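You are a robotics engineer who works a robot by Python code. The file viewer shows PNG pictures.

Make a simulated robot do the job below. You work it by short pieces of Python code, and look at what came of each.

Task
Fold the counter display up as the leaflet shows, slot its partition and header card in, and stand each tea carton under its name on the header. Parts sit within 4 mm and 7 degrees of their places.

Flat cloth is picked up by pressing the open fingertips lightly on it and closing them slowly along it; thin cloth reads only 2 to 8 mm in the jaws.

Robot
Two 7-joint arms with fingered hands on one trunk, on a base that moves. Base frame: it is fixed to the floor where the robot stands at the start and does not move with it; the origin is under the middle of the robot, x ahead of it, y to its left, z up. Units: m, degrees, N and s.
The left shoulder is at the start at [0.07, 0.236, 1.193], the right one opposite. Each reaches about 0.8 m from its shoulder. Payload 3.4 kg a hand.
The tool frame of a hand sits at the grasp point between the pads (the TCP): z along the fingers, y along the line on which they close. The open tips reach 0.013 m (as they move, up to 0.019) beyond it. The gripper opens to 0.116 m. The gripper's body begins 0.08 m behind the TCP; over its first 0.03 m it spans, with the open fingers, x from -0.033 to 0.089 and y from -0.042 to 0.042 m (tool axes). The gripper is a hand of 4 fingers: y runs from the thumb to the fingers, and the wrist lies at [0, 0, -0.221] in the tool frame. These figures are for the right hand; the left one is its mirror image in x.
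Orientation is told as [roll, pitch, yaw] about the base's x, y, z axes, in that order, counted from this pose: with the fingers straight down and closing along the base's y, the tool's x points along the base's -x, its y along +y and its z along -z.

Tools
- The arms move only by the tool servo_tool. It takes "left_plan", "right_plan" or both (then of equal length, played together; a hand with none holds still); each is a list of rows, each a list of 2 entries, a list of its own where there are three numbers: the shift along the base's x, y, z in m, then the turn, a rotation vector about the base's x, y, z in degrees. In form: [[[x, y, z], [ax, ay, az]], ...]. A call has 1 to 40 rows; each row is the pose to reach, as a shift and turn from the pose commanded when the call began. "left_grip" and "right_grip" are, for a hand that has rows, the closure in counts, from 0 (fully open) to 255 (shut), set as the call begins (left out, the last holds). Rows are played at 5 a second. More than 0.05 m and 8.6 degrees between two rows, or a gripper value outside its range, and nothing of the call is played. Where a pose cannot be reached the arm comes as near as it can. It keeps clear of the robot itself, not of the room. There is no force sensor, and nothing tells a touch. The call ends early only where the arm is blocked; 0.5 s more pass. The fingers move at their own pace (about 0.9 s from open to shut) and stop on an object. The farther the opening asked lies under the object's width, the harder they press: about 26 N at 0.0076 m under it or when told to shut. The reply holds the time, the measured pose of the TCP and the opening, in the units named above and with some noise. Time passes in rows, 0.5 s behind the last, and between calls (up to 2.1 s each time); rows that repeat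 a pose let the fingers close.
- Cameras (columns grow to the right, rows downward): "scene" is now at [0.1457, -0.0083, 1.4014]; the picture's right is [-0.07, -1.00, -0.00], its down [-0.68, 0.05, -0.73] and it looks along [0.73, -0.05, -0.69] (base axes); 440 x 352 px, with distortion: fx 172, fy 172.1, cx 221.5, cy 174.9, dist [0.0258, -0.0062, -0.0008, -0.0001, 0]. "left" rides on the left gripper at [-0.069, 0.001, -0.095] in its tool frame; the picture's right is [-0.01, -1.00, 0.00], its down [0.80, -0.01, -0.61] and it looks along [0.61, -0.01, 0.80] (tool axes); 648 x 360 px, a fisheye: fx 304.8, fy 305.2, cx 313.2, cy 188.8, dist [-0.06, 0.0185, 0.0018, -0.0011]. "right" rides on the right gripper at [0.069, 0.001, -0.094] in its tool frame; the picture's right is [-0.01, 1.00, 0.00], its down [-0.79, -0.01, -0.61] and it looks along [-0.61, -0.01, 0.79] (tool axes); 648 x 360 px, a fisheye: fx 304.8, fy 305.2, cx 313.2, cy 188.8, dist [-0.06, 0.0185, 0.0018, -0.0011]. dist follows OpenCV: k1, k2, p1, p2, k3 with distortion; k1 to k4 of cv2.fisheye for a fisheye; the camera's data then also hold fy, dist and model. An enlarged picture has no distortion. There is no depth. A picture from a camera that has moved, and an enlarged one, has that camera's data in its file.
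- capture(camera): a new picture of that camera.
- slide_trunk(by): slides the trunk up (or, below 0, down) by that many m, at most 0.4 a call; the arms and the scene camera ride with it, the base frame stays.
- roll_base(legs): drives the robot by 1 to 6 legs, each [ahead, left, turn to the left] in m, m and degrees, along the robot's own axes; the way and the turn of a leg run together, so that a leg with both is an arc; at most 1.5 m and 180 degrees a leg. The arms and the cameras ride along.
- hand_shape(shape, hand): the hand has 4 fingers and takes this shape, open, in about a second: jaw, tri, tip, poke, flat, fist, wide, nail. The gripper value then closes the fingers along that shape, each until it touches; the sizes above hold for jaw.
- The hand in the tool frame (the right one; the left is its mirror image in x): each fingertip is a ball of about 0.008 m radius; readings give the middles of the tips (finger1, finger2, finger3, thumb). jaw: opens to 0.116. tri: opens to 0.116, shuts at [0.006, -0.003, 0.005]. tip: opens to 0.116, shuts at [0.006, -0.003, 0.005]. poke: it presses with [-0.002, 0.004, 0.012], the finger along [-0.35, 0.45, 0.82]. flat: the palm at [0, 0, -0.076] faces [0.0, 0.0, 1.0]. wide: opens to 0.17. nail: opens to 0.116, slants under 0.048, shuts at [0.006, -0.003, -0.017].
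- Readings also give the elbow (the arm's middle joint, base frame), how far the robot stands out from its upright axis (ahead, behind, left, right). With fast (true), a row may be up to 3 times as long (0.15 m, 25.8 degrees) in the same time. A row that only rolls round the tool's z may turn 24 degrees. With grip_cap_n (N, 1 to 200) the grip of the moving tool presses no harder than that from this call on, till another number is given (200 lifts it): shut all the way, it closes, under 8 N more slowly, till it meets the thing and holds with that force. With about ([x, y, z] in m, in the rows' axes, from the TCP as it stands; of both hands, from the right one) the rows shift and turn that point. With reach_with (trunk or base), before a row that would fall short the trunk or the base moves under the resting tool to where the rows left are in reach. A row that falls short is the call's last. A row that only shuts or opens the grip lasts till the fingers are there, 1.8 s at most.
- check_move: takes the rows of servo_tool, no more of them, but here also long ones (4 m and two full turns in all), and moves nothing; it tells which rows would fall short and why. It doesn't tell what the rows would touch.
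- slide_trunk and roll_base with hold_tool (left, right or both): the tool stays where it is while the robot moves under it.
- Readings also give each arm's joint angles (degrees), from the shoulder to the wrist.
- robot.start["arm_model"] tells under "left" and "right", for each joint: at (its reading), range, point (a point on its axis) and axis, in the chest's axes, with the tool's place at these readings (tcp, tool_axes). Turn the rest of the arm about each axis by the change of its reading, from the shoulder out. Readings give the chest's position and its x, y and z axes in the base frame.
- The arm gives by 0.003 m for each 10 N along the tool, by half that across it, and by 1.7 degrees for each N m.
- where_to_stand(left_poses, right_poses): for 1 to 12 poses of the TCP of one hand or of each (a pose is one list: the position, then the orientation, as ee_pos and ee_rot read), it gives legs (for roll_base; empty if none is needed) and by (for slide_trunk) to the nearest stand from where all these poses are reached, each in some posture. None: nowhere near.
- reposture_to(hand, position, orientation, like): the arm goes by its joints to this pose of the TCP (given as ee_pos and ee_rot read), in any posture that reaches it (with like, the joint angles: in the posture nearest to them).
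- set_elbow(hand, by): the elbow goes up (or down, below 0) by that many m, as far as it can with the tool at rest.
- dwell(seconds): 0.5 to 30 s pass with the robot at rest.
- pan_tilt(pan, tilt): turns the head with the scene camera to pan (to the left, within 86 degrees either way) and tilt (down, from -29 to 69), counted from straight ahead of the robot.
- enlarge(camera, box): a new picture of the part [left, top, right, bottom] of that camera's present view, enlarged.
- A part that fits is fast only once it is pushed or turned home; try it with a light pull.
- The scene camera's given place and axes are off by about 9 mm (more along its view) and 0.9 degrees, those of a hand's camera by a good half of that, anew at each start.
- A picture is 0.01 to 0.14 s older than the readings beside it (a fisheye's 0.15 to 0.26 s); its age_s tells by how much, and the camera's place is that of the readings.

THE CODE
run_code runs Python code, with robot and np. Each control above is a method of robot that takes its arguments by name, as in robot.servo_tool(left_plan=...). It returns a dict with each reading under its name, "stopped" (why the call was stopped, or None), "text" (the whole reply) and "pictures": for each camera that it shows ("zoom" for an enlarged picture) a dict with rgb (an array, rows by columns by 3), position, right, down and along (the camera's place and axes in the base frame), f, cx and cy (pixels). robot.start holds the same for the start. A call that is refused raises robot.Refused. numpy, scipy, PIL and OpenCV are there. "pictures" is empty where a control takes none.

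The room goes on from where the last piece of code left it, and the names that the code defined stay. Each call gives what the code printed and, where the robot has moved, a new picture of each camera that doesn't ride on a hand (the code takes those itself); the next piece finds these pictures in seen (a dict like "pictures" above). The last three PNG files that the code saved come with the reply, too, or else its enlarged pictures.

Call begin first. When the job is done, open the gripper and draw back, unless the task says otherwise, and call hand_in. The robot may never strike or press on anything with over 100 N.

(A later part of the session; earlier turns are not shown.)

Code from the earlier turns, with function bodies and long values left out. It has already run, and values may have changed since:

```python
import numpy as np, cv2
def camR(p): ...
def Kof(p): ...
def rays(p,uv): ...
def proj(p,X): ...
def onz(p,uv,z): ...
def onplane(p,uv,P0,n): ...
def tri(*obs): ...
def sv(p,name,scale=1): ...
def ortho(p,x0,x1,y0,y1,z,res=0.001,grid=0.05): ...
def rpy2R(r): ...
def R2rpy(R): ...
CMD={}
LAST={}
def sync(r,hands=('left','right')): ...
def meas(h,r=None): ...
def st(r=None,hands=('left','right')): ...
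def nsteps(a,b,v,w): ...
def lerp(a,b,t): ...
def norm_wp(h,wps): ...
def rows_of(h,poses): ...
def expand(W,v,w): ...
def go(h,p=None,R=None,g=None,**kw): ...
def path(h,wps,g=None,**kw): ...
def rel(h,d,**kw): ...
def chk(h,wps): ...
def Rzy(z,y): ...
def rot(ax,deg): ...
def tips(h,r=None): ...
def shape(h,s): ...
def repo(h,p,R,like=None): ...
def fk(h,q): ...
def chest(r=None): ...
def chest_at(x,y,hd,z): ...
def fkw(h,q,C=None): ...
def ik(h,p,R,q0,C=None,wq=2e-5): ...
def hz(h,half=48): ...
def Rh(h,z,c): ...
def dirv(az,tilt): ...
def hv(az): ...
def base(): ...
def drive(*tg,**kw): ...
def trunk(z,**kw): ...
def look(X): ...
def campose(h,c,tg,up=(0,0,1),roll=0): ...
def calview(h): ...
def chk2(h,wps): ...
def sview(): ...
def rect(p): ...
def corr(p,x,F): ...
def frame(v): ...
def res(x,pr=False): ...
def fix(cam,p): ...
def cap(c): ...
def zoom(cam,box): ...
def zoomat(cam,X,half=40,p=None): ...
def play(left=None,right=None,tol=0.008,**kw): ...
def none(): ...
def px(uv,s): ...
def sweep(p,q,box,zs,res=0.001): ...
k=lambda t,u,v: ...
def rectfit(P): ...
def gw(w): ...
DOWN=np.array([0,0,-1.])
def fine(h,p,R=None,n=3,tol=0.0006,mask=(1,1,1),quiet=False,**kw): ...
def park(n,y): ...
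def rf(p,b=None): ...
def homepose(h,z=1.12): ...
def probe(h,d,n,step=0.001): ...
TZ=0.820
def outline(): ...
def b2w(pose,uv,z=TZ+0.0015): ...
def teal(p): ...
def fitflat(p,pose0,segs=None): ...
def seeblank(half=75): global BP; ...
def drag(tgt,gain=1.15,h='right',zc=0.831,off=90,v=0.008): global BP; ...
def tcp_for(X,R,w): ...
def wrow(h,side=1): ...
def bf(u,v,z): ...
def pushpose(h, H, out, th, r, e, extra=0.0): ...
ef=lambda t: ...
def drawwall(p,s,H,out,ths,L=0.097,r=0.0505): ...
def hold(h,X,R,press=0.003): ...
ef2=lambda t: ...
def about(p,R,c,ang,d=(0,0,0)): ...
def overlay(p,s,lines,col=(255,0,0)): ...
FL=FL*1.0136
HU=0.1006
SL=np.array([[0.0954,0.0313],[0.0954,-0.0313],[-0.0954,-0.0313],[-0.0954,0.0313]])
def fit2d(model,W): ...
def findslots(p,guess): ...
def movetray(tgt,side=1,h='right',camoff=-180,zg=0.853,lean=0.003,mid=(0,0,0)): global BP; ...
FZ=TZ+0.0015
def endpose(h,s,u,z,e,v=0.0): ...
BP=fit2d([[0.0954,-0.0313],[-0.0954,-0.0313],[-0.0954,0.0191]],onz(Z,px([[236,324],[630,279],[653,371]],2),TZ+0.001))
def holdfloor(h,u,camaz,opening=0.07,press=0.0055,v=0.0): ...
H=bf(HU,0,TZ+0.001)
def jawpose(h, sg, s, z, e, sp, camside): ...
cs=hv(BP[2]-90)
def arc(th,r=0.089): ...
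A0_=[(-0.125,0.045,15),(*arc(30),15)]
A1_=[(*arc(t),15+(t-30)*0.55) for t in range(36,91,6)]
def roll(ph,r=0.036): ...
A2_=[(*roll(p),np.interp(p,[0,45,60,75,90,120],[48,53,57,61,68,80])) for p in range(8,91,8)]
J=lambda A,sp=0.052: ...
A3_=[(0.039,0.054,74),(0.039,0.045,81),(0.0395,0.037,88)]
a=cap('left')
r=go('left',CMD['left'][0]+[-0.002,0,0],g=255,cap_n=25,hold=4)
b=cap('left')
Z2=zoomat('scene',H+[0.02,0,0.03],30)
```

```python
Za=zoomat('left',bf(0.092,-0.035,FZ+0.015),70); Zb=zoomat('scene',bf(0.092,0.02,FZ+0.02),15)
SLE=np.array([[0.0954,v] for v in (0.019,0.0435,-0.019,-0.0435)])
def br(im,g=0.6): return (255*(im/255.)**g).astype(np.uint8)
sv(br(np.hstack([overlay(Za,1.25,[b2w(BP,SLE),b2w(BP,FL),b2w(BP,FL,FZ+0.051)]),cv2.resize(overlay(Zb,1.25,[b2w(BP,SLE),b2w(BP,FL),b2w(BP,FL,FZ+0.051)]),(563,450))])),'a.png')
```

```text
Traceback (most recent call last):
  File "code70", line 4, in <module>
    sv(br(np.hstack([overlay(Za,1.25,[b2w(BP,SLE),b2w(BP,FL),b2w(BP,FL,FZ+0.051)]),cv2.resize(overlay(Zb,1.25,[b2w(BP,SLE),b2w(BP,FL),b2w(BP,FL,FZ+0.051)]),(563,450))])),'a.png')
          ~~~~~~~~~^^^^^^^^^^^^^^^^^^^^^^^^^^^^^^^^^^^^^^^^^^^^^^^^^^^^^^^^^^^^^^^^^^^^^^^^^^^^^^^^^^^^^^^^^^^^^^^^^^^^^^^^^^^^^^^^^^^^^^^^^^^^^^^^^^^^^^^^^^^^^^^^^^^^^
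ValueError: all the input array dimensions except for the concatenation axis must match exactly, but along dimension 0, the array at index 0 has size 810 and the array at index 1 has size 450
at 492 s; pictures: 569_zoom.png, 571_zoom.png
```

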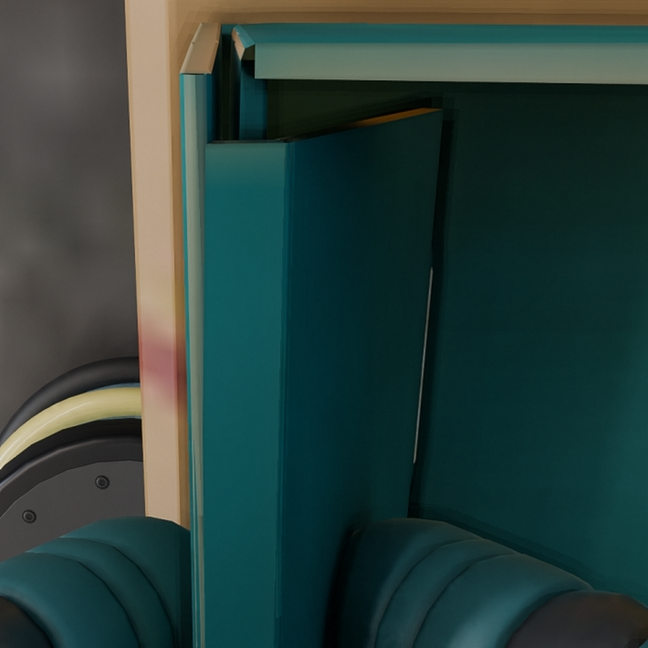

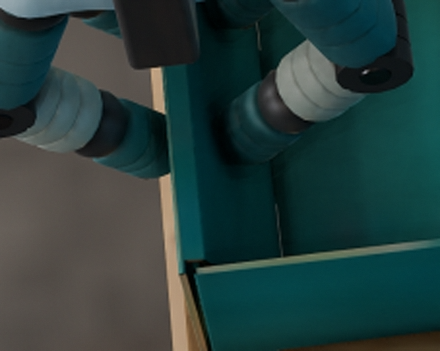

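```python
def w2b(X):
    X=np.atleast_2d(X); d=X-np.array([BP[0],BP[1],FZ]); return d@rot([0,0,1],BP[2])
print(w2b(onz(Za,[[441,110],[431,268],[415,462]],FZ+0.0005)))
print(w2b(onz(Za,[[182,74],[207,143],[287,143],[256,78]],FZ+0.051)))
print(w2b(onz(Za,[[204,24],[222,24]],FZ)))
print(w2b(onz(Zb,[[276,204],[281,254],[258,22],[260,48]],FZ+0.0005)))
print(w2b(onz(Zb,[[181,273],[187,261],[204,260],[197,271]],FZ+0.051)))
print(w2b(tips('left')))
none()
```

```text
[[ 0.0801 -0.0519  0.0005]
 [ 0.0797 -0.0387  0.0005]
 [ 0.0795 -0.0197  0.0005]]
[[ 0.1024 -0.0584  0.051 ]
 [ 0.1011 -0.0552  0.051 ]
 [ 0.0966 -0.0552  0.051 ]
 [ 0.0984 -0.0583  0.051 ]]
[[ 0.1015 -0.0582  0.    ]
 [ 0.0999 -0.0582  0.    ]]
[[ 0.0799  0.0219  0.0005]
 [ 0.08    0.0356  0.0005]
 [ 0.0794 -0.0303  0.0005]
 [ 0.0796 -0.0227  0.0005]]
[[0.1017 0.06   0.051 ]
 [0.1002 0.0572 0.051 ]
 [0.0964 0.0575 0.051 ]
 [0.0981 0.06   0.051 ]]
[[ 0.1093 -0.0199  0.0324]
 [ 0.1098  0.0185  0.0327]
 [ 0.0883  0.0185  0.0324]
 [ 0.0869 -0.0197  0.0325]]
at 492 s; pictures: none, as the robot has not moved
```

```python
sp=0.040
r=go('left',*jawpose('left',1,sp-0.0115,0.031,90,sp,cs),g=gw(sp-0.0145),cap_n=200,v=0.004,hold=3); print(r['left_fingertips'])
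Za=zoomat('left',bf(0.085,-0.03,FZ+0.02),110); sv(overlay(Za,0.8,[b2w(BP,SLE),tips('left')]),'a.png'); print(w2b(tips('left')))
```

```text
left [ 0.4118 -0.5689  0.8563] [0.1, -0.2, 91.3] w 0.0241 err mm [-2.6  1.2 -0.7] deg [ 0.2  0.1 -0.1] q [  91   43 -115  117 -101   68    6] elb [ 0.14 -0.57  1.2 ]
[[-0.0188, 0.0154, 0.0024], [0.018, 0.0155, 0.0013], [0.0192, -0.0133, 0.0016], [-0.0196, -0.0131, 0.0012]]
[[ 0.1101 -0.0201  0.0325]
 [ 0.1102  0.0167  0.0335]
 [ 0.0814  0.0179  0.0331]
 [ 0.0816 -0.0209  0.0336]]
at 494 s; pictures: scene, a.png
```

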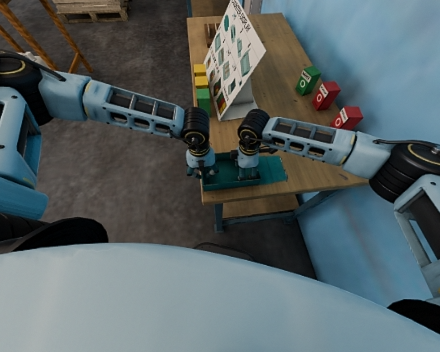

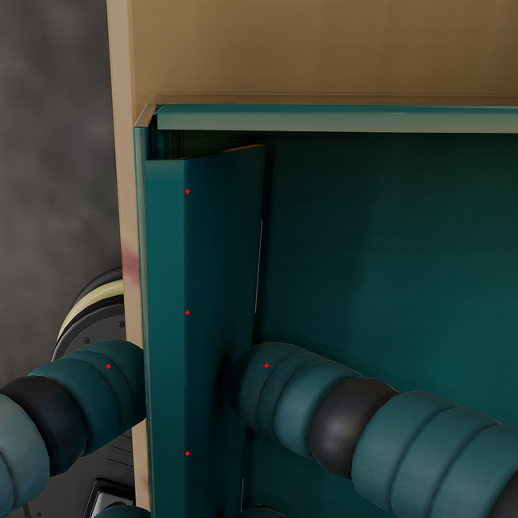

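```python
sp=0.044
r=go('left',*jawpose('left',1,sp-0.0125,0.031,90,sp,cs),g=gw(0.030),v=0.004,hold=3); print(r['left_fingertips'])
Za=zoomat('left',bf(0.085,-0.03,FZ+0.02),110); sv(overlay(Za,0.8,[b2w(BP,SLE),tips('left')]),'a.png'); print(w2b(tips('left')))
```

```text
left [ 0.4141 -0.57    0.8554] [0.1, -0.2, 91.3] w 0.0272 err mm [-1.3  0.1 -1.6] deg [ 0.2  0.1 -0.1] q [  91   42 -115  116 -101   68    6] elb [ 0.13 -0.57  1.2 ]
[[-0.0188, 0.0154, 0.0024], [0.018, 0.0155, 0.0013], [0.0192, -0.015, 0.0008], [-0.0191, -0.0152, 0.0011]]
[[ 0.1078 -0.019   0.0316]
 [ 0.108   0.0178  0.0326]
 [ 0.0775  0.0191  0.033 ]
 [ 0.0772 -0.0192  0.0328]]
at 495 s; pictures: scene, a.png
```

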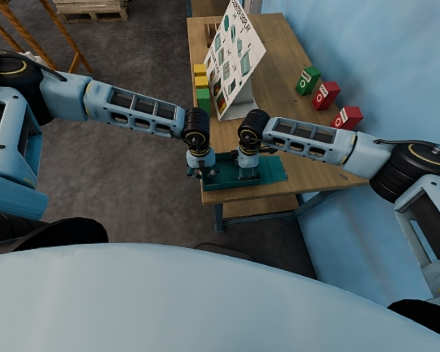

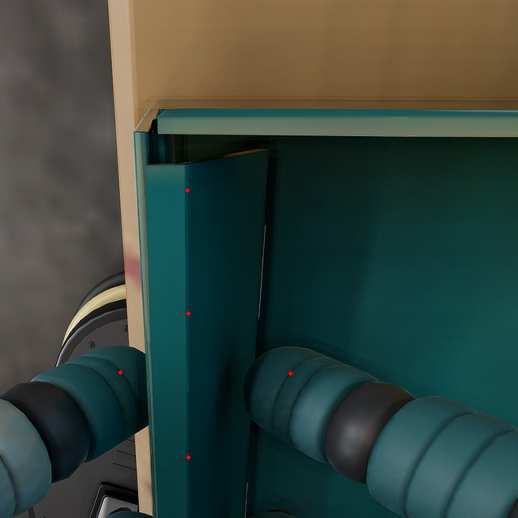

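```python
sp=0.054
r=go('left',*jawpose('left',1,sp-0.0115,0.036,90,sp,cs),g=gw(0.039),v=0.006,hold=3); print(r['left_fingertips'])
Za=zoomat('left',bf(0.085,-0.03,FZ+0.02),110); sv(overlay(Za,0.8,[b2w(BP,SLE),tips('left')]),'a.png'); print(w2b(tips('left')))
```

```text
left [ 0.4242 -0.5685  0.8621] [0.0, -0.3, 91.3] w 0.0394 err mm [2.8 1.5 0.1] deg [ 0.3  0.  -0.1] q [  91   41 -114  116 -100   69    7] elb [ 0.14 -0.57  1.2 ]
[[-0.0185, 0.0277, 0.0048], [0.0187, 0.0279, 0.0045], [0.019, -0.0272, 0.0047], [-0.0187, -0.0269, 0.0043]]
[[ 0.11   -0.02    0.0359]
 [ 0.1102  0.0172  0.036 ]
 [ 0.0551  0.0176  0.0358]
 [ 0.0554 -0.0201  0.0364]]
at 496 s; pictures: scene, a.png
```

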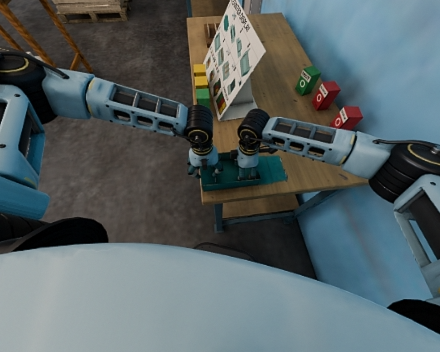

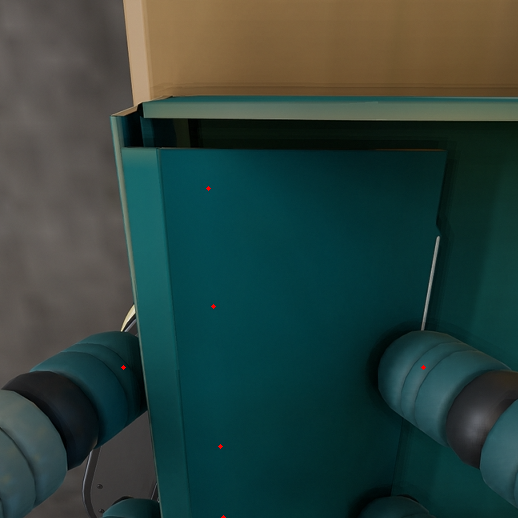

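```python
def spacing(h):
    t=np.array(LAST['r'][h+'_fingertips']); return t[:2,1].mean()-t[2:,1].mean()
sp=0.046
r=go('left',*jawpose('left',1,sp-0.0115,0.034,90,sp,cs),g=gw(0.033),cap_n=6,v=0.004,hold=4); print(r['left_fingertips'],spacing('left'))
print(w2b(tips('left')))
Za=zoomat('left',bf(0.085,-0.03,FZ+0.02),110); sv(overlay(Za,0.6,[b2w(BP,SLE),tips('left')]),'a.png')
```

```text
left [ 0.4195 -0.5689  0.8609] [0.0, -0.3, 91.4] w 0.033 err mm [2.1 1.2 0.9] deg [0.3 0.  0. ] q [  91   42 -114  116 -101   69    7] elb [ 0.14 -0.57  1.2 ]
[[-0.0193, 0.0251, 0.0047], [0.0191, 0.0256, 0.0049], [0.0192, -0.0255, 0.004], [-0.0186, -0.0258, 0.0045]] 0.051000000000000004
[[ 0.1121 -0.0204  0.0348]
 [ 0.1126  0.018   0.0344]
 [ 0.0615  0.0181  0.0353]
 [ 0.0612 -0.0197  0.035 ]]
at 498 s; pictures: scene, a.png
```

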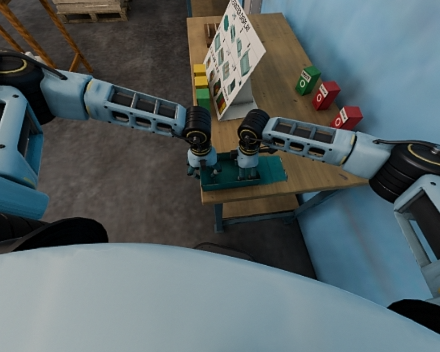

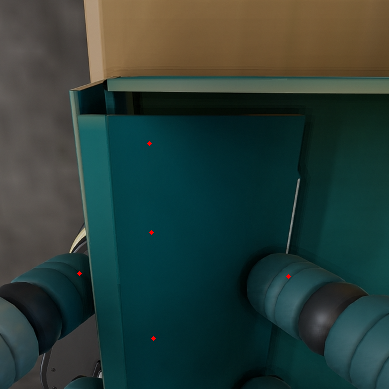

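```python
def narrow(h,sg,cs,steps):
    for w,z in steps:
        sp=w+0.017
        r=go(h,*jawpose(h,sg,sp-0.012,z,90,sp,cs),g=gw(w),v=0.003,hold=3,quiet=True)
        print(w,r[h+'_grip_width'],round(spacing(h),4),w2b(tips(h))[[0,2]].ravel(),np.round((meas(h)[0]-CMD[h][0])*1000,1))
narrow('left',1,cs,((0.028,0.028),(0.024,0.021)))
Za=zoomat('left',bf(0.085,-0.03,FZ+0.02),110); sv(overlay(Za,0.6,[b2w(BP,SLE),tips('left')]),'a.png')
```

```text
0.028 0.0277 0.0457 [ 0.1119 -0.0205  0.028   0.0658  0.0175  0.0271] [1.2 1.1 0.5]
0.024 0.0232 0.0417 [ 0.1122 -0.0213  0.0235  0.07    0.0177  0.023 ] [0.9 1.6 2.8]
at 501 s; pictures: scene, a.png
```

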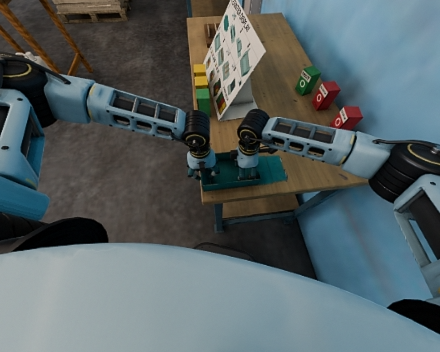

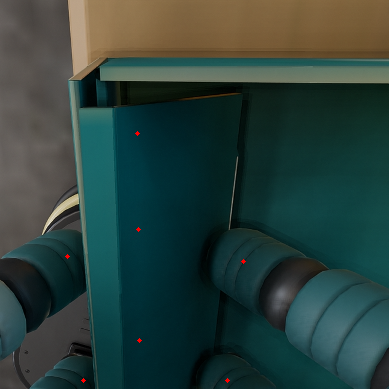

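```python
narrow('left',1,cs,((0.0205,0.0145),))
z=w2b(tips('left'))[:,2].mean(); e=(meas('left')[0]-CMD['left'][0])[2]
rel('left',[0,0,max(0,e-0.0003)],quiet=True)
a=zoomat('left',bf(0.085,-0.03,FZ+0.02),110)
r=go('left',CMD['left'][0]+hv(BP[2])*0.006,g=255,cap_n=26,v=0.003,hold=5); print(r['left_fingertips']); print(w2b(tips('left')))
b=zoomat('left',bf(0.085,-0.03,FZ+0.02),110)
sv(np.hstack([overlay(x,0.7,[b2w(BP,SLE),tips('left')]) for x in (a,b)]),'a.png')
```

```text
0.0205 0.0217 0.0356 [ 0.1108 -0.0197  0.0159  0.0751  0.0191  0.0166] [0.9 0.6 1.5]
left [ 0.407  -0.5674  0.8421] [0.0, -0.2, 91.4] w 0.0153 err mm [0.3 2.9 0.4] deg [0.2 0.  0. ] q [  89   44 -116  116 -103   67    6] elb [ 0.13 -0.58  1.19]
[[-0.0198, 0.0086, 0.0014], [0.0193, 0.0089, 0.0012], [0.0196, -0.0072, 0.0007], [-0.0185, -0.0071, 0.0013]]
[[ 0.1081 -0.0227  0.0193]
 [ 0.1084  0.0164  0.0193]
 [ 0.0923  0.0167  0.0198]
 [ 0.0924 -0.0214  0.0194]]
at 507 s; pictures: scene, a.png
```

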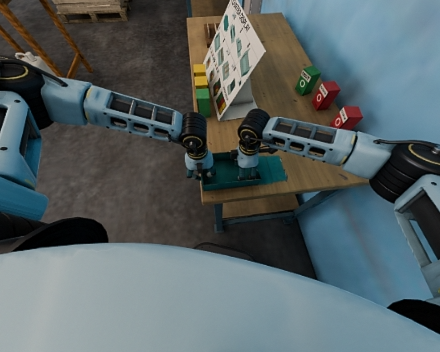

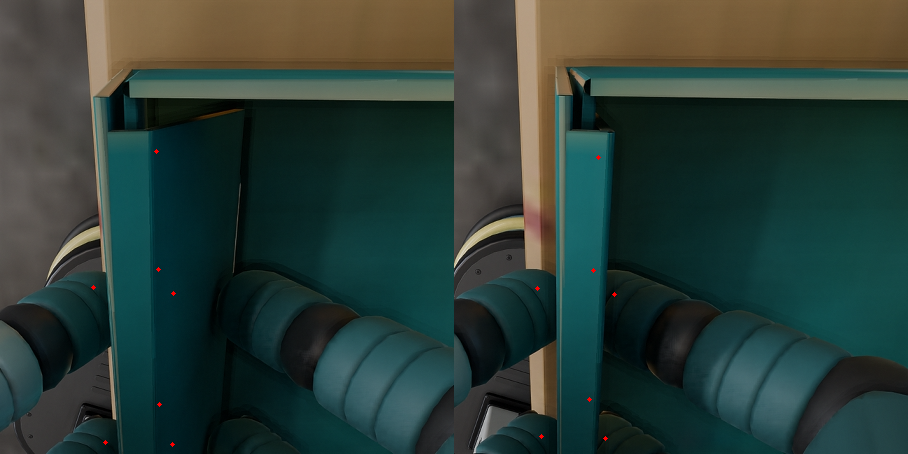

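```python
r=go('left',CMD['left'][0]+hv(BP[2])*0.002+[0,0,0.005],g=gw(0.03),v=0.003,hold=5); print(r['left_fingertips'])
b=zoomat('left',bf(0.085,-0.03,FZ+0.02),110); Zb=zoomat('scene',bf(0.08,0.0,FZ+0.02),24)
sv(np.hstack([cv2.resize(b['rgb'],(450,450)),cv2.resize(Zb['rgb'],(563,450))]),'a.png')
```

```text
left [ 0.405  -0.568   0.8485] [0.0, -0.3, 91.4] w 0.0312 err mm [0.3 2.4 1.8] deg [0.3 0.  0. ] q [  90   44 -115  117 -103   68    6] elb [ 0.13 -0.58  1.19]
[[-0.0193, 0.0221, 0.0047], [0.019, 0.0224, 0.0034], [0.0194, -0.0229, 0.005], [-0.0191, -0.0236, 0.0043]]
at 510 s; pictures: scene, a.png
```

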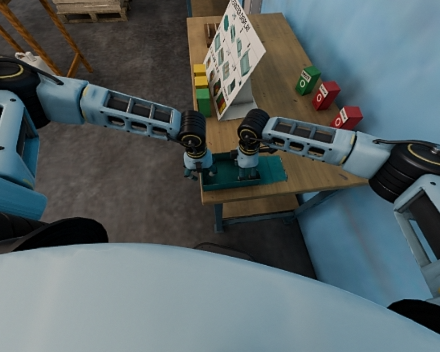

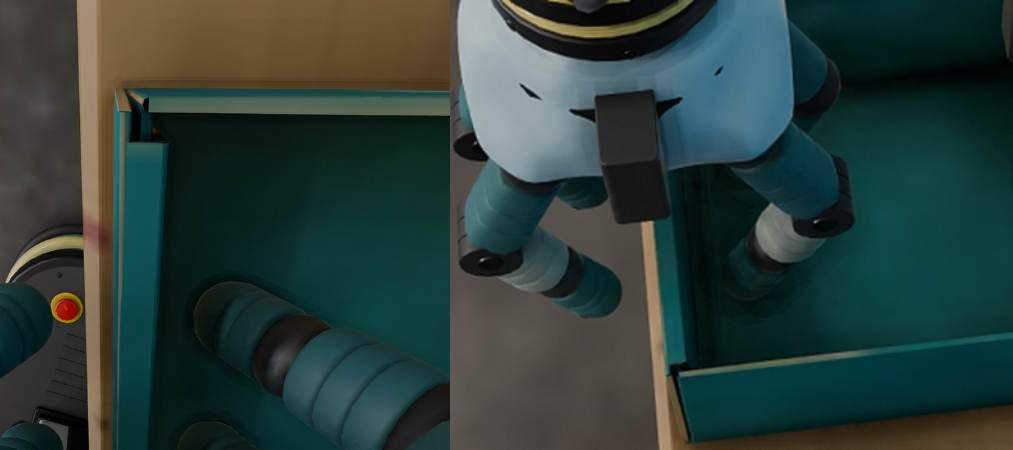

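```python
rel('left',[0,0,0.09],v=0.012,quiet=True)
go('left',[0.20,-0.62,0.98],Rh('left',dirv(0,30),hv(150)),quiet=True,g=gw(0.05))
rel('right',[0,0,0.11],v=0.012,quiet=True,tol=0.02)
BP=BP+[0.0,0.002,0]
movetray([0.499,-0.565,BP[2]+179],side=1,camoff=-180,lean=0.0)
BP[2]-=180
go('right',[0.66,-0.52,0.98],Rh('right',DOWN,hv(90)),quiet=True)
Z=zoomat('scene',bf(0,0,0.83),44); sv(overlay(Z,2.2,[b2w(BP,FL),b2w(BP,SL),b2w(BP,FL,FZ+0.051)]),'a.png')
```

```text
11 every row is in reach
pinch 0.0002 skew 0.9046702028381424
at 536 s; pictures: scene, a.png
```

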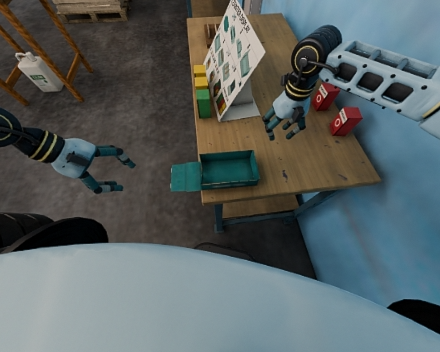

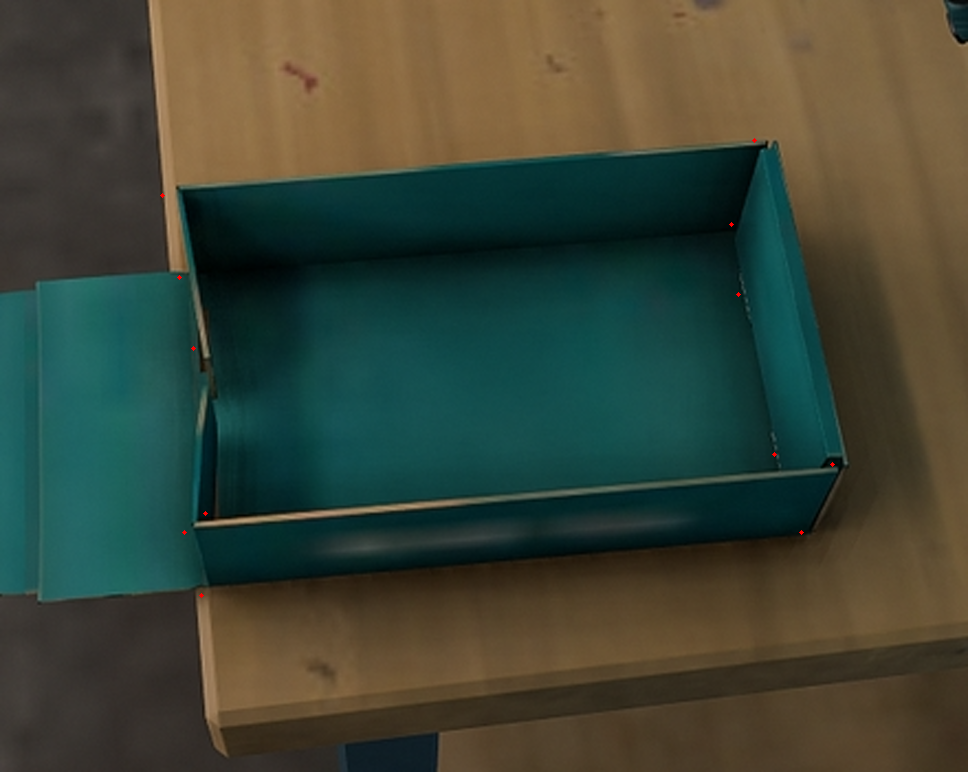

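```python
BP=fit2d(FL,onz(Z,px([[194,524],[179,187],[766,143],[838,468]],2.2),FZ+0.0505)); BP[2]%=360
holdfloor('right',-0.048,BP[2]-180,opening=0.04,press=0.005)
H=bf(HU,0,TZ+0.001); out=hv(BP[2]); cs=hv(BP[2]-90)
p0,Rp=pushpose('left',H,out,-7,0.092,22)
W=[(p0+out*0.05+[0,0,0.06],Rp),(p0+out*0.04,Rp),(p0,Rp)]
W2=[pushpose('left',H,out,t,0.092-0.006*min(max(t,0),40)/40,22+0.15*max(t,0)) for t in range(-3,106,4)]
assert chk2('left',W+W2[::3])
path('left',W[:2],v=0.025,g=gw(0.05),quiet=True,cap_n=6); path('left',W[2:],v=0.015,quiet=True)
path('left',W2,hold=1)
path('left',[pushpose('left',H,out,t,0.09,35) for t in range(95,24,-10)],hold=1,quiet=True)
rel('left',out*0.04+[0,0,0.01],quiet=True)
sv(overlay(zoomat('scene',H+[-0.01,0,0.04],40),1.2,[b2w(BP,FL)]),'a.png')
```

```text
fit [ 0.5025 -0.5642] 179.23784922409357 res mm 1.0
4 every row is in reach
right [ 0.5517 -0.5644  0.8348] [0.0, 0.1, 179.5] w 0.0412 err mm [1.2 0.4 5.8] deg [-0.  -0.1  0.3] q [  80   12 -105   85  -99   73   58] elb [ 0.78 -0.74  1.15]
14 every row is in reach
left [ 0.4241 -0.5611  0.9262] [-0.3, 52.4, 179.1] w 0.05 err mm [0.7 2.  1.8] deg [ 0.2 -0.2  0.1] q [  89   78 -118  126  -64   22   35] elb [-0.   -0.67  1.19]
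at 556 s; pictures: scene, a.png
```

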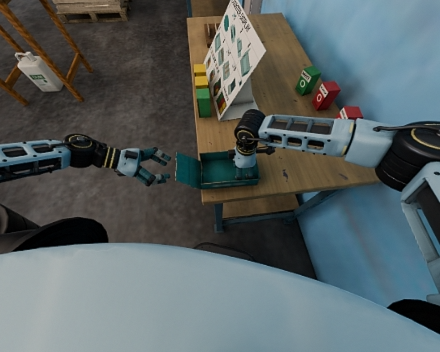

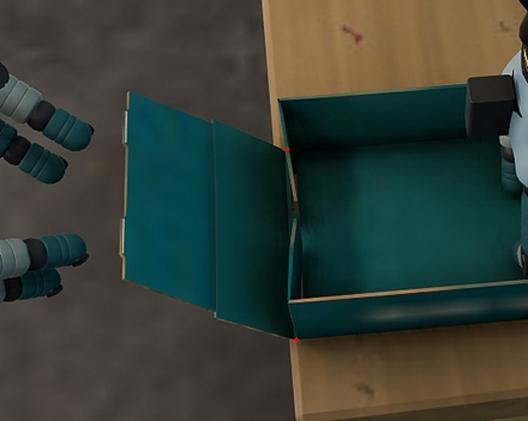

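```python
assert chk2('left',J(A0_+A1_[::2]+A2_[::2]+A3_))
path('left',J(A0_[:1]),g=gw(0.0375),v=0.02,quiet=True); print(spacing('left'))
path('left',J(A0_[1:]+A1_),v=0.012,quiet=True)
path('left',J(A2_),v=0.008,quiet=True)
path('left',J(A3_),v=0.004,w=3,hold=1); print(LAST['r']['left_fingertips'])
b=cap('left'); Z2=zoomat('scene',H+[0.02,0,0.03],30)
sv(np.hstack([b['rgb'][:,100:550],cv2.resize(Z2['rgb'],(451,360))]),'a.png',1.0)
```

```text
18 every row is in reach
0.052000000000000005
left [ 0.4159 -0.5608  0.863 ] [-2.2, -0.2, 89.1] w 0.0374 err mm [0.6 2.2 0.9] deg [ 0.2 -0.2 -0.1] q [  96   43 -119  117  -98   63    2] elb [ 0.13 -0.58  1.22]
[[-0.0186, 0.0269, 0.0052], [0.0193, 0.0268, 0.0057], [0.0187, -0.0273, 0.0049], [-0.0178, -0.0265, 0.0056]]
at 568 s; pictures: scene, a.png
```

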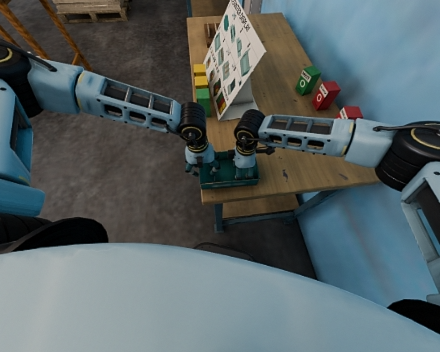

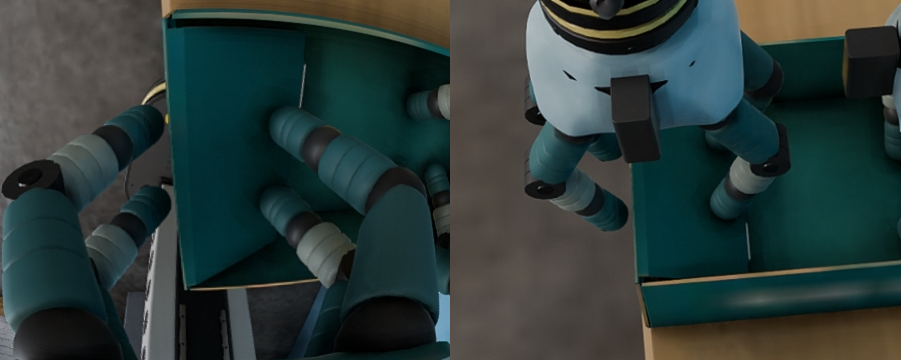

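```python
narrow('left',1,cs,((0.033,0.034),(0.028,0.028),(0.024,0.021),(0.0205,0.0145)))
e=(meas('left')[0]-CMD['left'][0])[2]
rel('left',[0,0,max(0,e-0.0003)],quiet=True)
a=zoomat('left',bf(0.085,-0.03,FZ+0.02),110)
r=go('left',CMD['left'][0]+hv(BP[2])*0.006,g=255,cap_n=26,v=0.003,hold=5); print(w2b(tips('left')))
b=zoomat('left',bf(0.085,-0.03,FZ+0.02),110)
sv(np.hstack([overlay(x,0.6,[b2w(BP,SLE),tips('left')]) for x in (a,b)]),'a.png')
```

```text
0.033 0.0309 0.0458 [ 0.111  -0.0205  0.036   0.0662  0.0169  0.0374] [0.5 1.4 1.9]
0.028 0.0282 0.0376 [ 0.1102 -0.021   0.0305  0.0736  0.0167  0.0305] [-0.6  1.6  0.7]
0.024 0.0233 0.0349 [ 0.1093 -0.0208  0.0215  0.0749  0.0167  0.0214] [0.2 1.8 0.3]
0.0205 0.0219 0.0318 [ 0.1096 -0.0205  0.0162  0.0781  0.0174  0.0165] [0.  1.8 0.6]
left [ 0.4047 -0.5615  0.8413] [-0.1, 0.2, 89.2] w 0.0155 err mm [2.  1.4 0.5] deg [-0.2 -0.1 -0. ] q [  95   42 -123  115  -99   62    3] elb [ 0.14 -0.57  1.21]
[[ 0.1059 -0.0197  0.0187]
 [ 0.1054  0.0175  0.0182]
 [ 0.0899  0.0176  0.0186]
 [ 0.0895 -0.02    0.0201]]
at 577 s; pictures: scene, a.png
```

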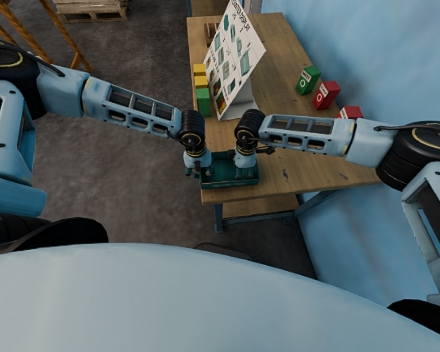

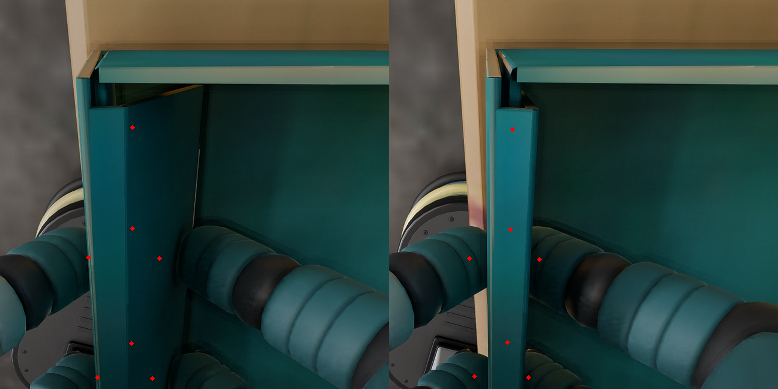

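```python
r=go('left',CMD['left'][0]+hv(BP[2])*0.001+[0,0,0.005],g=gw(0.03),v=0.003,hold=5,quiet=True)
rel('left',[0,0,0.09],v=0.012,quiet=True)
rel('right',[0,0,0.11],v=0.012,quiet=True,tol=0.02)
go('right',[0.72,-0.56,1.0],Rh('right',DOWN,hv(60)),quiet=True)
def overpose(h,X,hgt,az):
    return campose(h,np.array([X[0],X[1],TZ+hgt]),[X[0],X[1],TZ],up=hv(az))
W=[overpose('left',[0.503,-0.575],0.27,88)]
assert chk2('left',W); path('left',W,g=0,hold=2)
Zt=zoomat('left',bf(0,0,0.84),150)
sv(overlay(Zt,1.5,[b2w(BP,FL),b2w(BP,FL,FZ+0.051)]),'a.png')
```

```text
1 every row is in reach
left [ 0.5032 -0.5709  0.9735] [0.7, -37.4, 87.0] w 0.1158 err mm [0.  1.4 0.9] deg [ 0.1  0.1 -0.1] q [ 110   15 -115  127 -116   86   41] elb [ 0.26 -0.57  1.28]
at 590 s; pictures: scene, a.png
```

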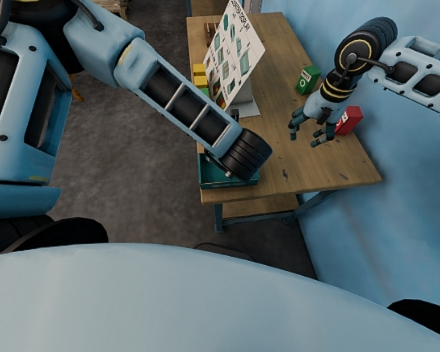

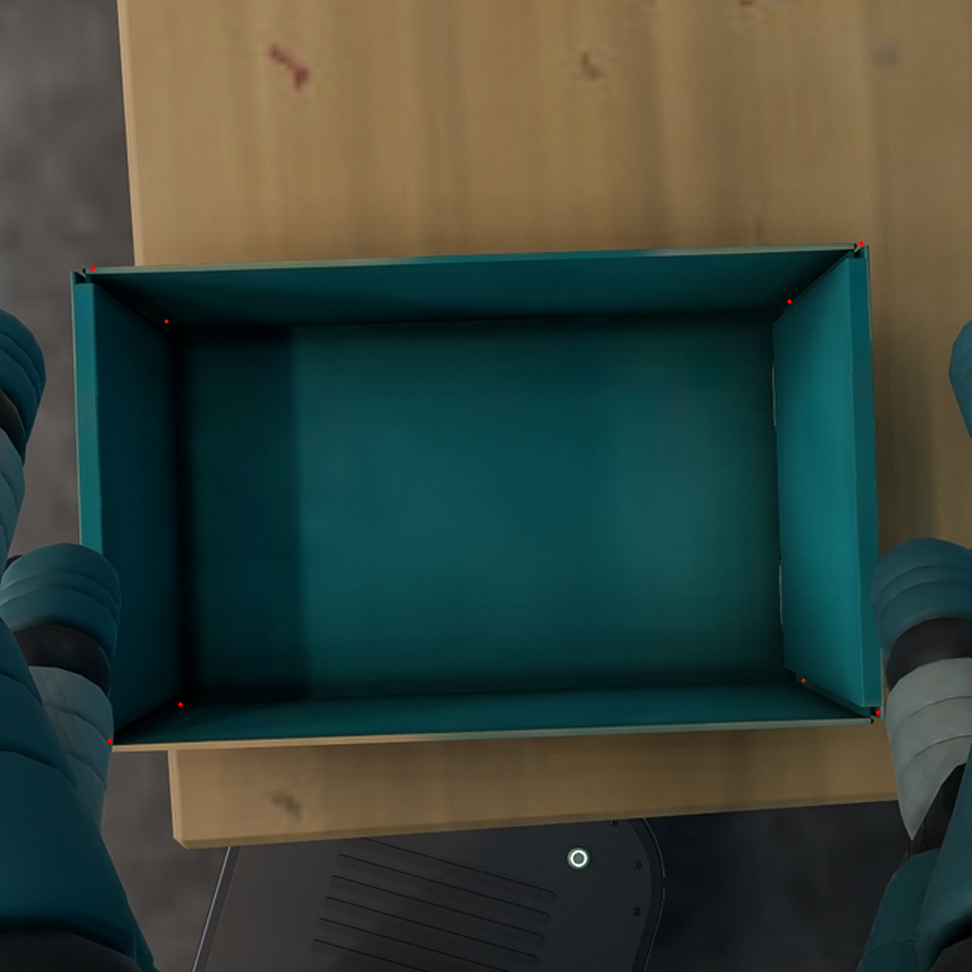

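```python
print(w2b(onz(Zt,px([[87,270],[857,246],[871,720],[94,284],[849,258],[862,706]],1.5),FZ+0.051)))
BP=BP+[-0.002,-0.001,0.3]
go('left',*homepose('left',1.12),v=0.04,quiet=True)
movetray([0.54,-0.565,180],side=1,camoff=-180,lean=0.0)
play(left=[homepose('left',1.17)],right=[homepose('right',1.17)],v=0.04,rg=0)
STAND=(0.42,-0.98,71)
def to_front(y,x=0.08): drive((0.10,-1.0,60),(0.0,-0.95,0),*([(0.0,y-0.3,0)] if y>0 else []),(x,y,0))
to_front(0.36)
look([0.6,0.38,0.87])
K1=zoomat('scene',[0.60,0.385,0.88],62); sv(K1,'a.png',2.4)
```

```text
[[ 0.0997 -0.0598  0.051 ]
 [-0.0973 -0.0595  0.051 ]
 [-0.0966  0.0624  0.051 ]
 [ 0.0981 -0.0562  0.051 ]
 [-0.0952 -0.0565  0.051 ]
 [-0.0944  0.0587  0.051 ]]
6 every row is in reach
pinch 0.0 skew 0.5277242849889169
left [ 0.3634 -0.5351  1.1713] [-13.5, -14.9, 94.6] w 0.1158 err mm [0.4 1.9 1.3] deg [0.1 0.1 0.1] q [132  65 -98 126 -72  89  -6] elb [ 0.03 -0.66  1.29]
right [ 0.74   -0.6666  1.1705] [-13.7, 15.0, -132.5] w 0.1158 err mm [-1.2  0.6  0.5] deg [ 0.2 -0.1  0.1] q [112  66 -77 127 -76  96  -4] elb [ 0.93 -0.95  1.26]
base [0.0885, 0.372, -0.3] chest [0.0923, 0.3717, 1.2018] None
at 619 s; pictures: scene, a.png
```

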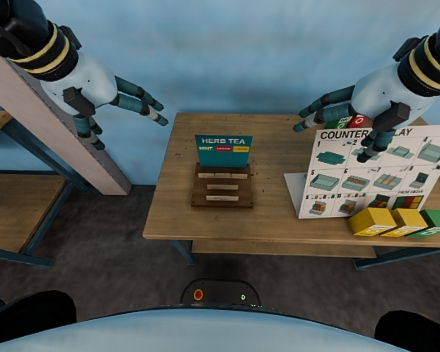

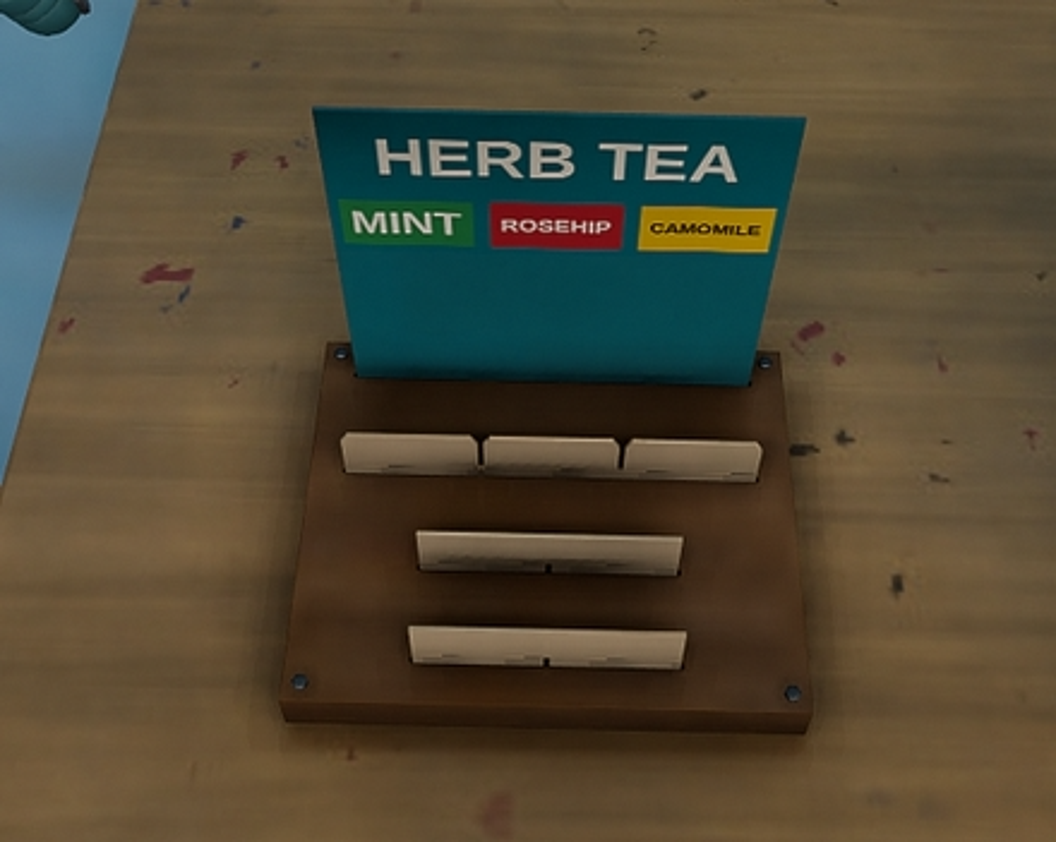

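```python
W=[campose('left',np.array([0.40,0.47,1.06]),[0.585,0.385,0.88])]
print(W[0][0],R2rpy(W[0][1]))
trunk(1.16)
if not chk2('left',W):
    W=[campose('left',np.array([0.44,0.49,1.09]),[0.585,0.385,0.88])]; assert chk2('left',W)
path('left',W,hold=2)
K2=zoomat('left',[0.585,0.385,0.875],135); sv(K2,'a.png',1.6)
```

```text
[0.4815 0.4325 0.9843] [  9.4112 -85.7889 -34.059 ]
chest [0.0905, 0.3658, 1.1597] None
2 left hand would fall short: row 1, 2 (row 1: joint 4 at its end (1 is at the shoulder); short by 0.049 m and 20.0 degrees; the last pose is in reach with the trunk moved by 0.05 m; with reach_with the robot looks for a place from which the rows are in reach)
2 left hand would fall short: row 1, 2 (row 1: joint 4 at its end (1 is at the shoulder); short by 0.035 m and 16.0 degrees; the last pose is in reach with the trunk moved by 0.05 m; with reach_with the robot looks for a place from which the rows are in reach)
Traceback (most recent call last):
  File "code85", line 5, in <module>
    W=[campose('left',np.array([0.44,0.49,1.09]),[0.585,0.385,0.88])]; assert chk2('left',W)
                                                                              ~~~~^^^^^^^^^^
AssertionError
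at 620 s; pictures: scene
```

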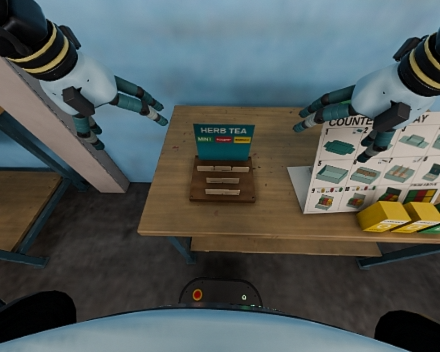

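```python
K3=zoomat('scene',[0.60,0.385,0.88],62)
drive((-0.05,0.37,0)); trunk(1.21)
W=[campose('left',np.array([0.40,0.47,1.06]),[0.585,0.385,0.88])]
assert chk2('left',W)
path('left',W,hold=2)
K2=zoomat('left',[0.585,0.385,0.875],135); sv(K2,'a.png',1.6)
```

```text
base [-0.0492, 0.3652, -0.1] chest [-0.05, 0.3653, 1.1586] None
chest [-0.0483, 0.3653, 1.2086] None
2 left hand would fall short: row 1, 2 (row 1: joint 4 at its end (1 is at the shoulder); short by 0.023 m and 7.0 degrees; another posture of the arm reaches the last pose; with reach_with the robot looks for a place from which the rows are in reach)
Traceback (most recent call last):
  File "code86", line 4, in <module>
    assert chk2('left',W)
           ~~~~^^^^^^^^^^
AssertionError
at 623 s; pictures: scene, 682_zoom.png
```

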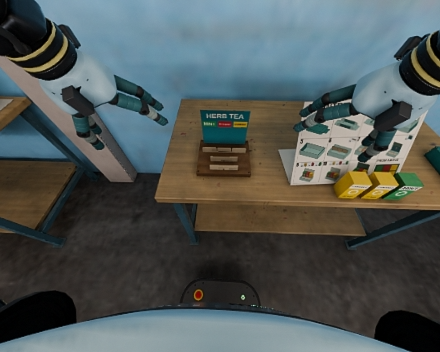

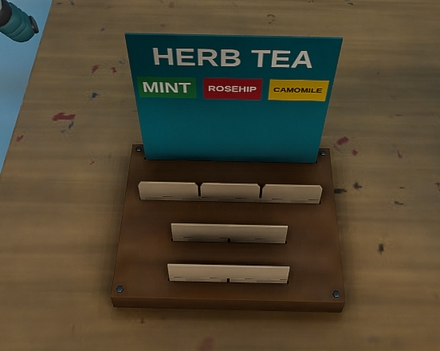

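```python
W=[([0.47,0.48,1.12],Rh('left',dirv(-20,45),[0,0,1]))]+[campose('left',np.array([0.41,0.46,1.07]),[0.585,0.385,0.88])]
assert chk2('left',W)
path('left',W,hold=2)
K2=zoomat('left',[0.585,0.385,0.875],135); sv(K2,'a.png',1.6)
```

```text
3 left hand would fall short: row 3 (row 3: joint 5 at its end (1 is at the shoulder); short by 0.071 m and 18.0 degrees; another posture of the arm reaches the last pose; with reach_with the robot looks for a place from which the rows are in reach)
Traceback (most recent call last):
  File "code87", line 2, in <module>
    assert chk2('left',W)
           ~~~~^^^^^^^^^^
AssertionError
at 623 s; pictures: scene
```

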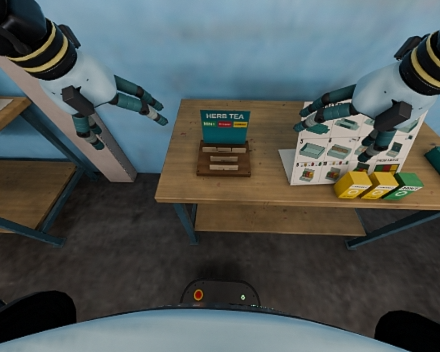

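```python
W=[([0.43,0.5,1.1],Rh('left',DOWN,hv(90))),campose('left',np.array([0.42,0.47,1.08]),[0.585,0.385,0.88],roll=180)]
print(W[1][0])
assert chk2('left',W)
path('left',W,hold=2)
K2=zoomat('left',[0.585,0.385,0.875],135)
K2r=dict(K2); K2r['rgb']=K2['rgb'][::-1,::-1].copy(); K2r['right']=-np.array(K2['right']);K2r['down']=-np.array(K2['down']); K2r['cx']=K2['rgb'].shape[1]-1-K2['cx'];K2r['cy']=K2['rgb'].shape[0]-1-K2['cy']
K2=K2r; sv(K2,'a.png',1.6)
```

```text
[0.4892 0.4344 0.9921]
4 every row is in reach
left [0.4894 0.4332 0.9926] [0.1, 5.2, 152.2] w 0.1158 err mm [ 0.2 -1.2  0.5] deg [0.1 0.3 0.1] q [ 110   19 -118   82  -69   68  117] elb [0.28 0.67 1.29]
at 628 s; pictures: scene, a.png
```

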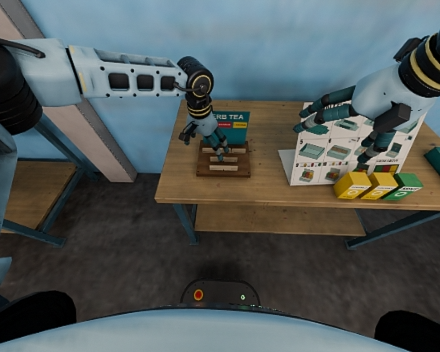

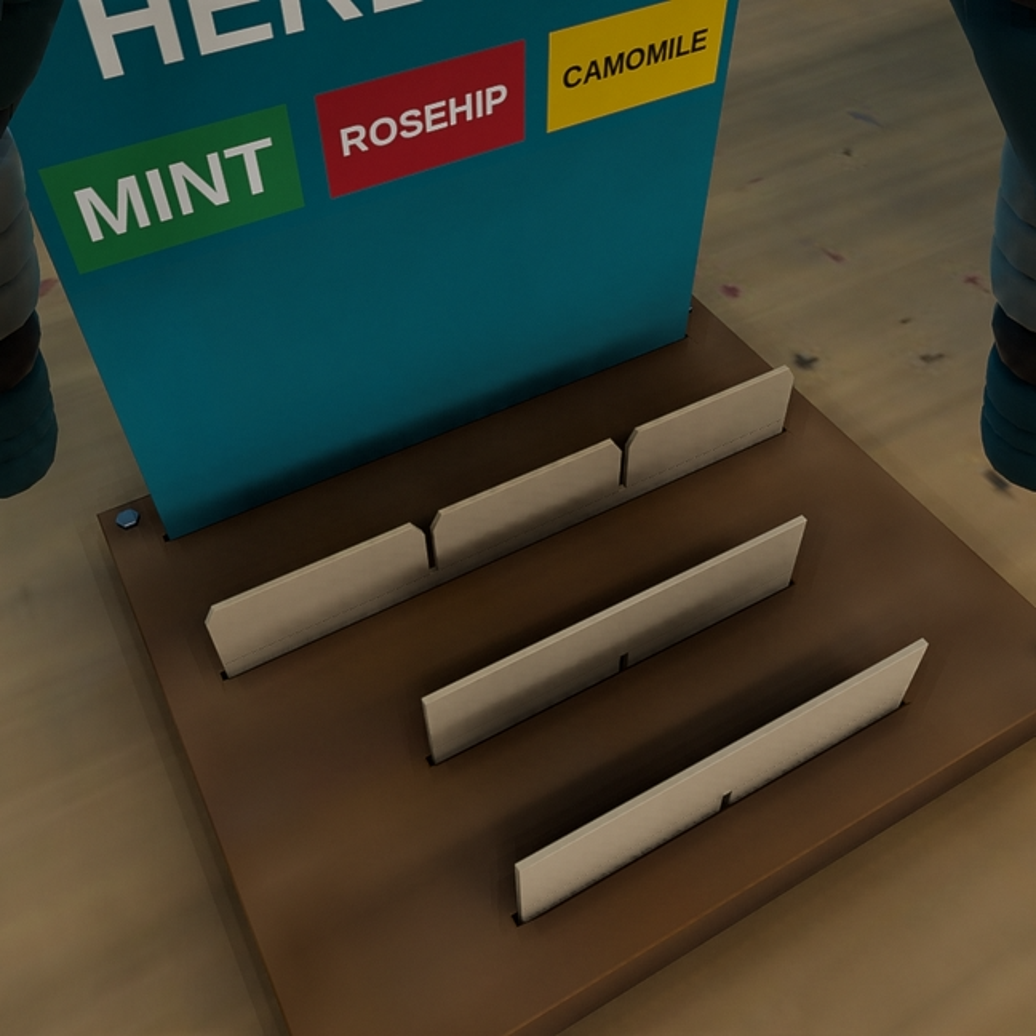

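```python
PTS={'long TL':([346,433],[212,605]),'long TR':([758,442],[787,367]),'long BL':([346,473],[228,677]),'long BR':([759,482],[783,432]),
'slot1 bot':([481,465],[434,568]),'slot2 bot':([621,468],[624,486]),
'c2 TL':([416,532],[424,699]),'c2 TR':([683,538],[805,518]),'c2 BL':([420,570],[434,764]),'c2 BR':([680,575],[791,584]),'c2 slot':([549,564],[624,654]),
'c1 TL':([408,627],[517,866]),'c1 TR':([687,633],[926,642]),'c1 BL':([413,664],[523,921]),'c1 BR':([684,669],[903,705]),'c1 slot':([547,658],[726,793]),
'hd BL':([357,377],[173,540]),'hd BR':([751,385],[686,338]),'mint TL':([339,199],[39,170]),'cam BR':([769,253],[714,89])}
RK={}
for k,(a,b) in PTS.items():
    X,e=tri((K1,px(a,2.4)),(K2,px(b,1.6))); RK[k]=X; print(k,X,np.round(e[0]*1000,1))
n=np.cross(RK['hd BL']-RK['hd BR'],RK['mint TL']-RK['hd BL']); n/=np.linalg.norm(n); print(n)
print(onplane(K1,px([[313,108],[806,119]],2.4),RK['hd BL'],n))
none()
```

```text
long TL [0.5898 0.4644 0.8799] 0.2
long TR [0.6005 0.2847 0.8712] 1.0
long BL [0.589  0.4673 0.8508] 0.6
long BR [0.5999 0.2804 0.8415] 1.5
slot1 bot [0.5935 0.4068 0.8547] 0.6
slot2 bot [0.5961 0.344  0.8528] 0.8
c2 TL [0.5429 0.4299 0.8779] 0.8
c2 TR [0.5487 0.3185 0.8725] 1.0
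c2 BL [0.5436 0.43   0.8459] 1.0
c2 BR [0.5481 0.3171 0.8432] 1.3
c2 slot [0.5459 0.3743 0.8516] 1.1
c1 TL [0.5    0.4289 0.8757] 1.2
c1 TR [0.5041 0.3174 0.8722] 1.1
c1 BL [0.4997 0.4285 0.8446] 1.7
c1 BR [0.503  0.3158 0.8431] 1.5
c1 slot [0.5018 0.3731 0.8506] 1.4
hd BL [0.6436 0.4683 0.8494] 0.2
hd BR [0.6546 0.282  0.8422] 1.1
mint TL [0.6428 0.4646 0.9683] 0.1
cam BR [0.6503 0.2867 0.9383] 0.8
[0.9983 0.0584 0.0091]
[[0.6421 0.4691 1.0168]
 [0.6531 0.2818 1.0097]]
at 628 s; pictures: none, as the robot has not moved
```

```python
B=onz(K1,px([[286,722],[806,733]],2.4),TZ); n=np.cross(B[1]-B[0],[0,0,1]); print(B,onplane(K1,px([[281,702],[811,713]],2.4),B[0],n))
for nm,P_,i,s in (('K1',K1,0,2.4),('K2',K2,1,1.6)):
    for zr in (0.838,0.84):
      for part,keys in (('long',['long TL','long TR','slot1 bot','slot2 bot']),('c2',['c2 TL','c2 TR','c2 slot']),('c1',['c1 TL','c1 TR','c1 slot']),('hd',['mint TL','cam BR'])):
        B=onz(P_,px([PTS[part+' BL'][i],PTS[part+' BR'][i]],s),zr); n=np.cross(B[1]-B[0],[0,0,1]); d=B[0]-B[1]
        T=onplane(P_,px([PTS[k][i] for k in keys]+([[313,108],[806,119]] if part=='hd' and i==0 else []),s),B[0],n)
        if zr==0.84: print(nm,part,'mid',B.mean(0),'len %.4f az %.2f'%(np.linalg.norm(d),np.degrees(np.arctan2(d[1],d[0]))),'s',(T-B.mean(0))@d/np.linalg.norm(d),'z',T[:,2])
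none()
```

```text
[[0.4808 0.4832 0.82  ]
 [0.4854 0.2629 0.82  ]] [[0.4808 0.4827 0.8396]
 [0.4853 0.2639 0.8398]]
K1 long mid [0.5973 0.3746 0.84  ] len 0.1889 az 91.09 s [ 0.0913 -0.0899  0.0324 -0.0309] z [0.8715 0.8715 0.8489 0.8489]
K1 c2 mid [0.5472 0.3739 0.84  ] len 0.1138 az 91.28 s [ 0.0567 -0.0555  0.0005] z [0.8715 0.8708 0.8473]
K1 c1 mid [0.5017 0.3729 0.84  ] len 0.1138 az 91.34 s [ 0.0569 -0.0553  0.0007] z [0.8727 0.872  0.8478]
K1 hd mid [0.653  0.3758 0.84  ] len 0.1888 az 91.18 s [ 0.0906 -0.0905  0.0955 -0.0944] z [0.9596 0.9324 1.0086 1.008 ]
K2 long mid [0.6001 0.3732 0.84  ] len 0.1889 az 91.61 s [ 0.0914 -0.0897  0.0319 -0.0321] z [0.8709 0.8702 0.848  0.8477]
K2 c2 mid [0.5495 0.3717 0.84  ] len 0.1142 az 91.73 s [ 0.0569 -0.0552  0.0005] z [0.8712 0.8702 0.8473]
K2 c1 mid [0.5041 0.37   0.84  ] len 0.1137 az 91.45 s [ 0.0577 -0.0537  0.0014] z [0.8717 0.8716 0.848 ]
K2 hd mid [0.6553 0.3743 0.84  ] len 0.1884 az 91.79 s [ 0.0905 -0.0929] z [0.9633 0.9341]
at 628 s; pictures: none, as the robot has not moved
```

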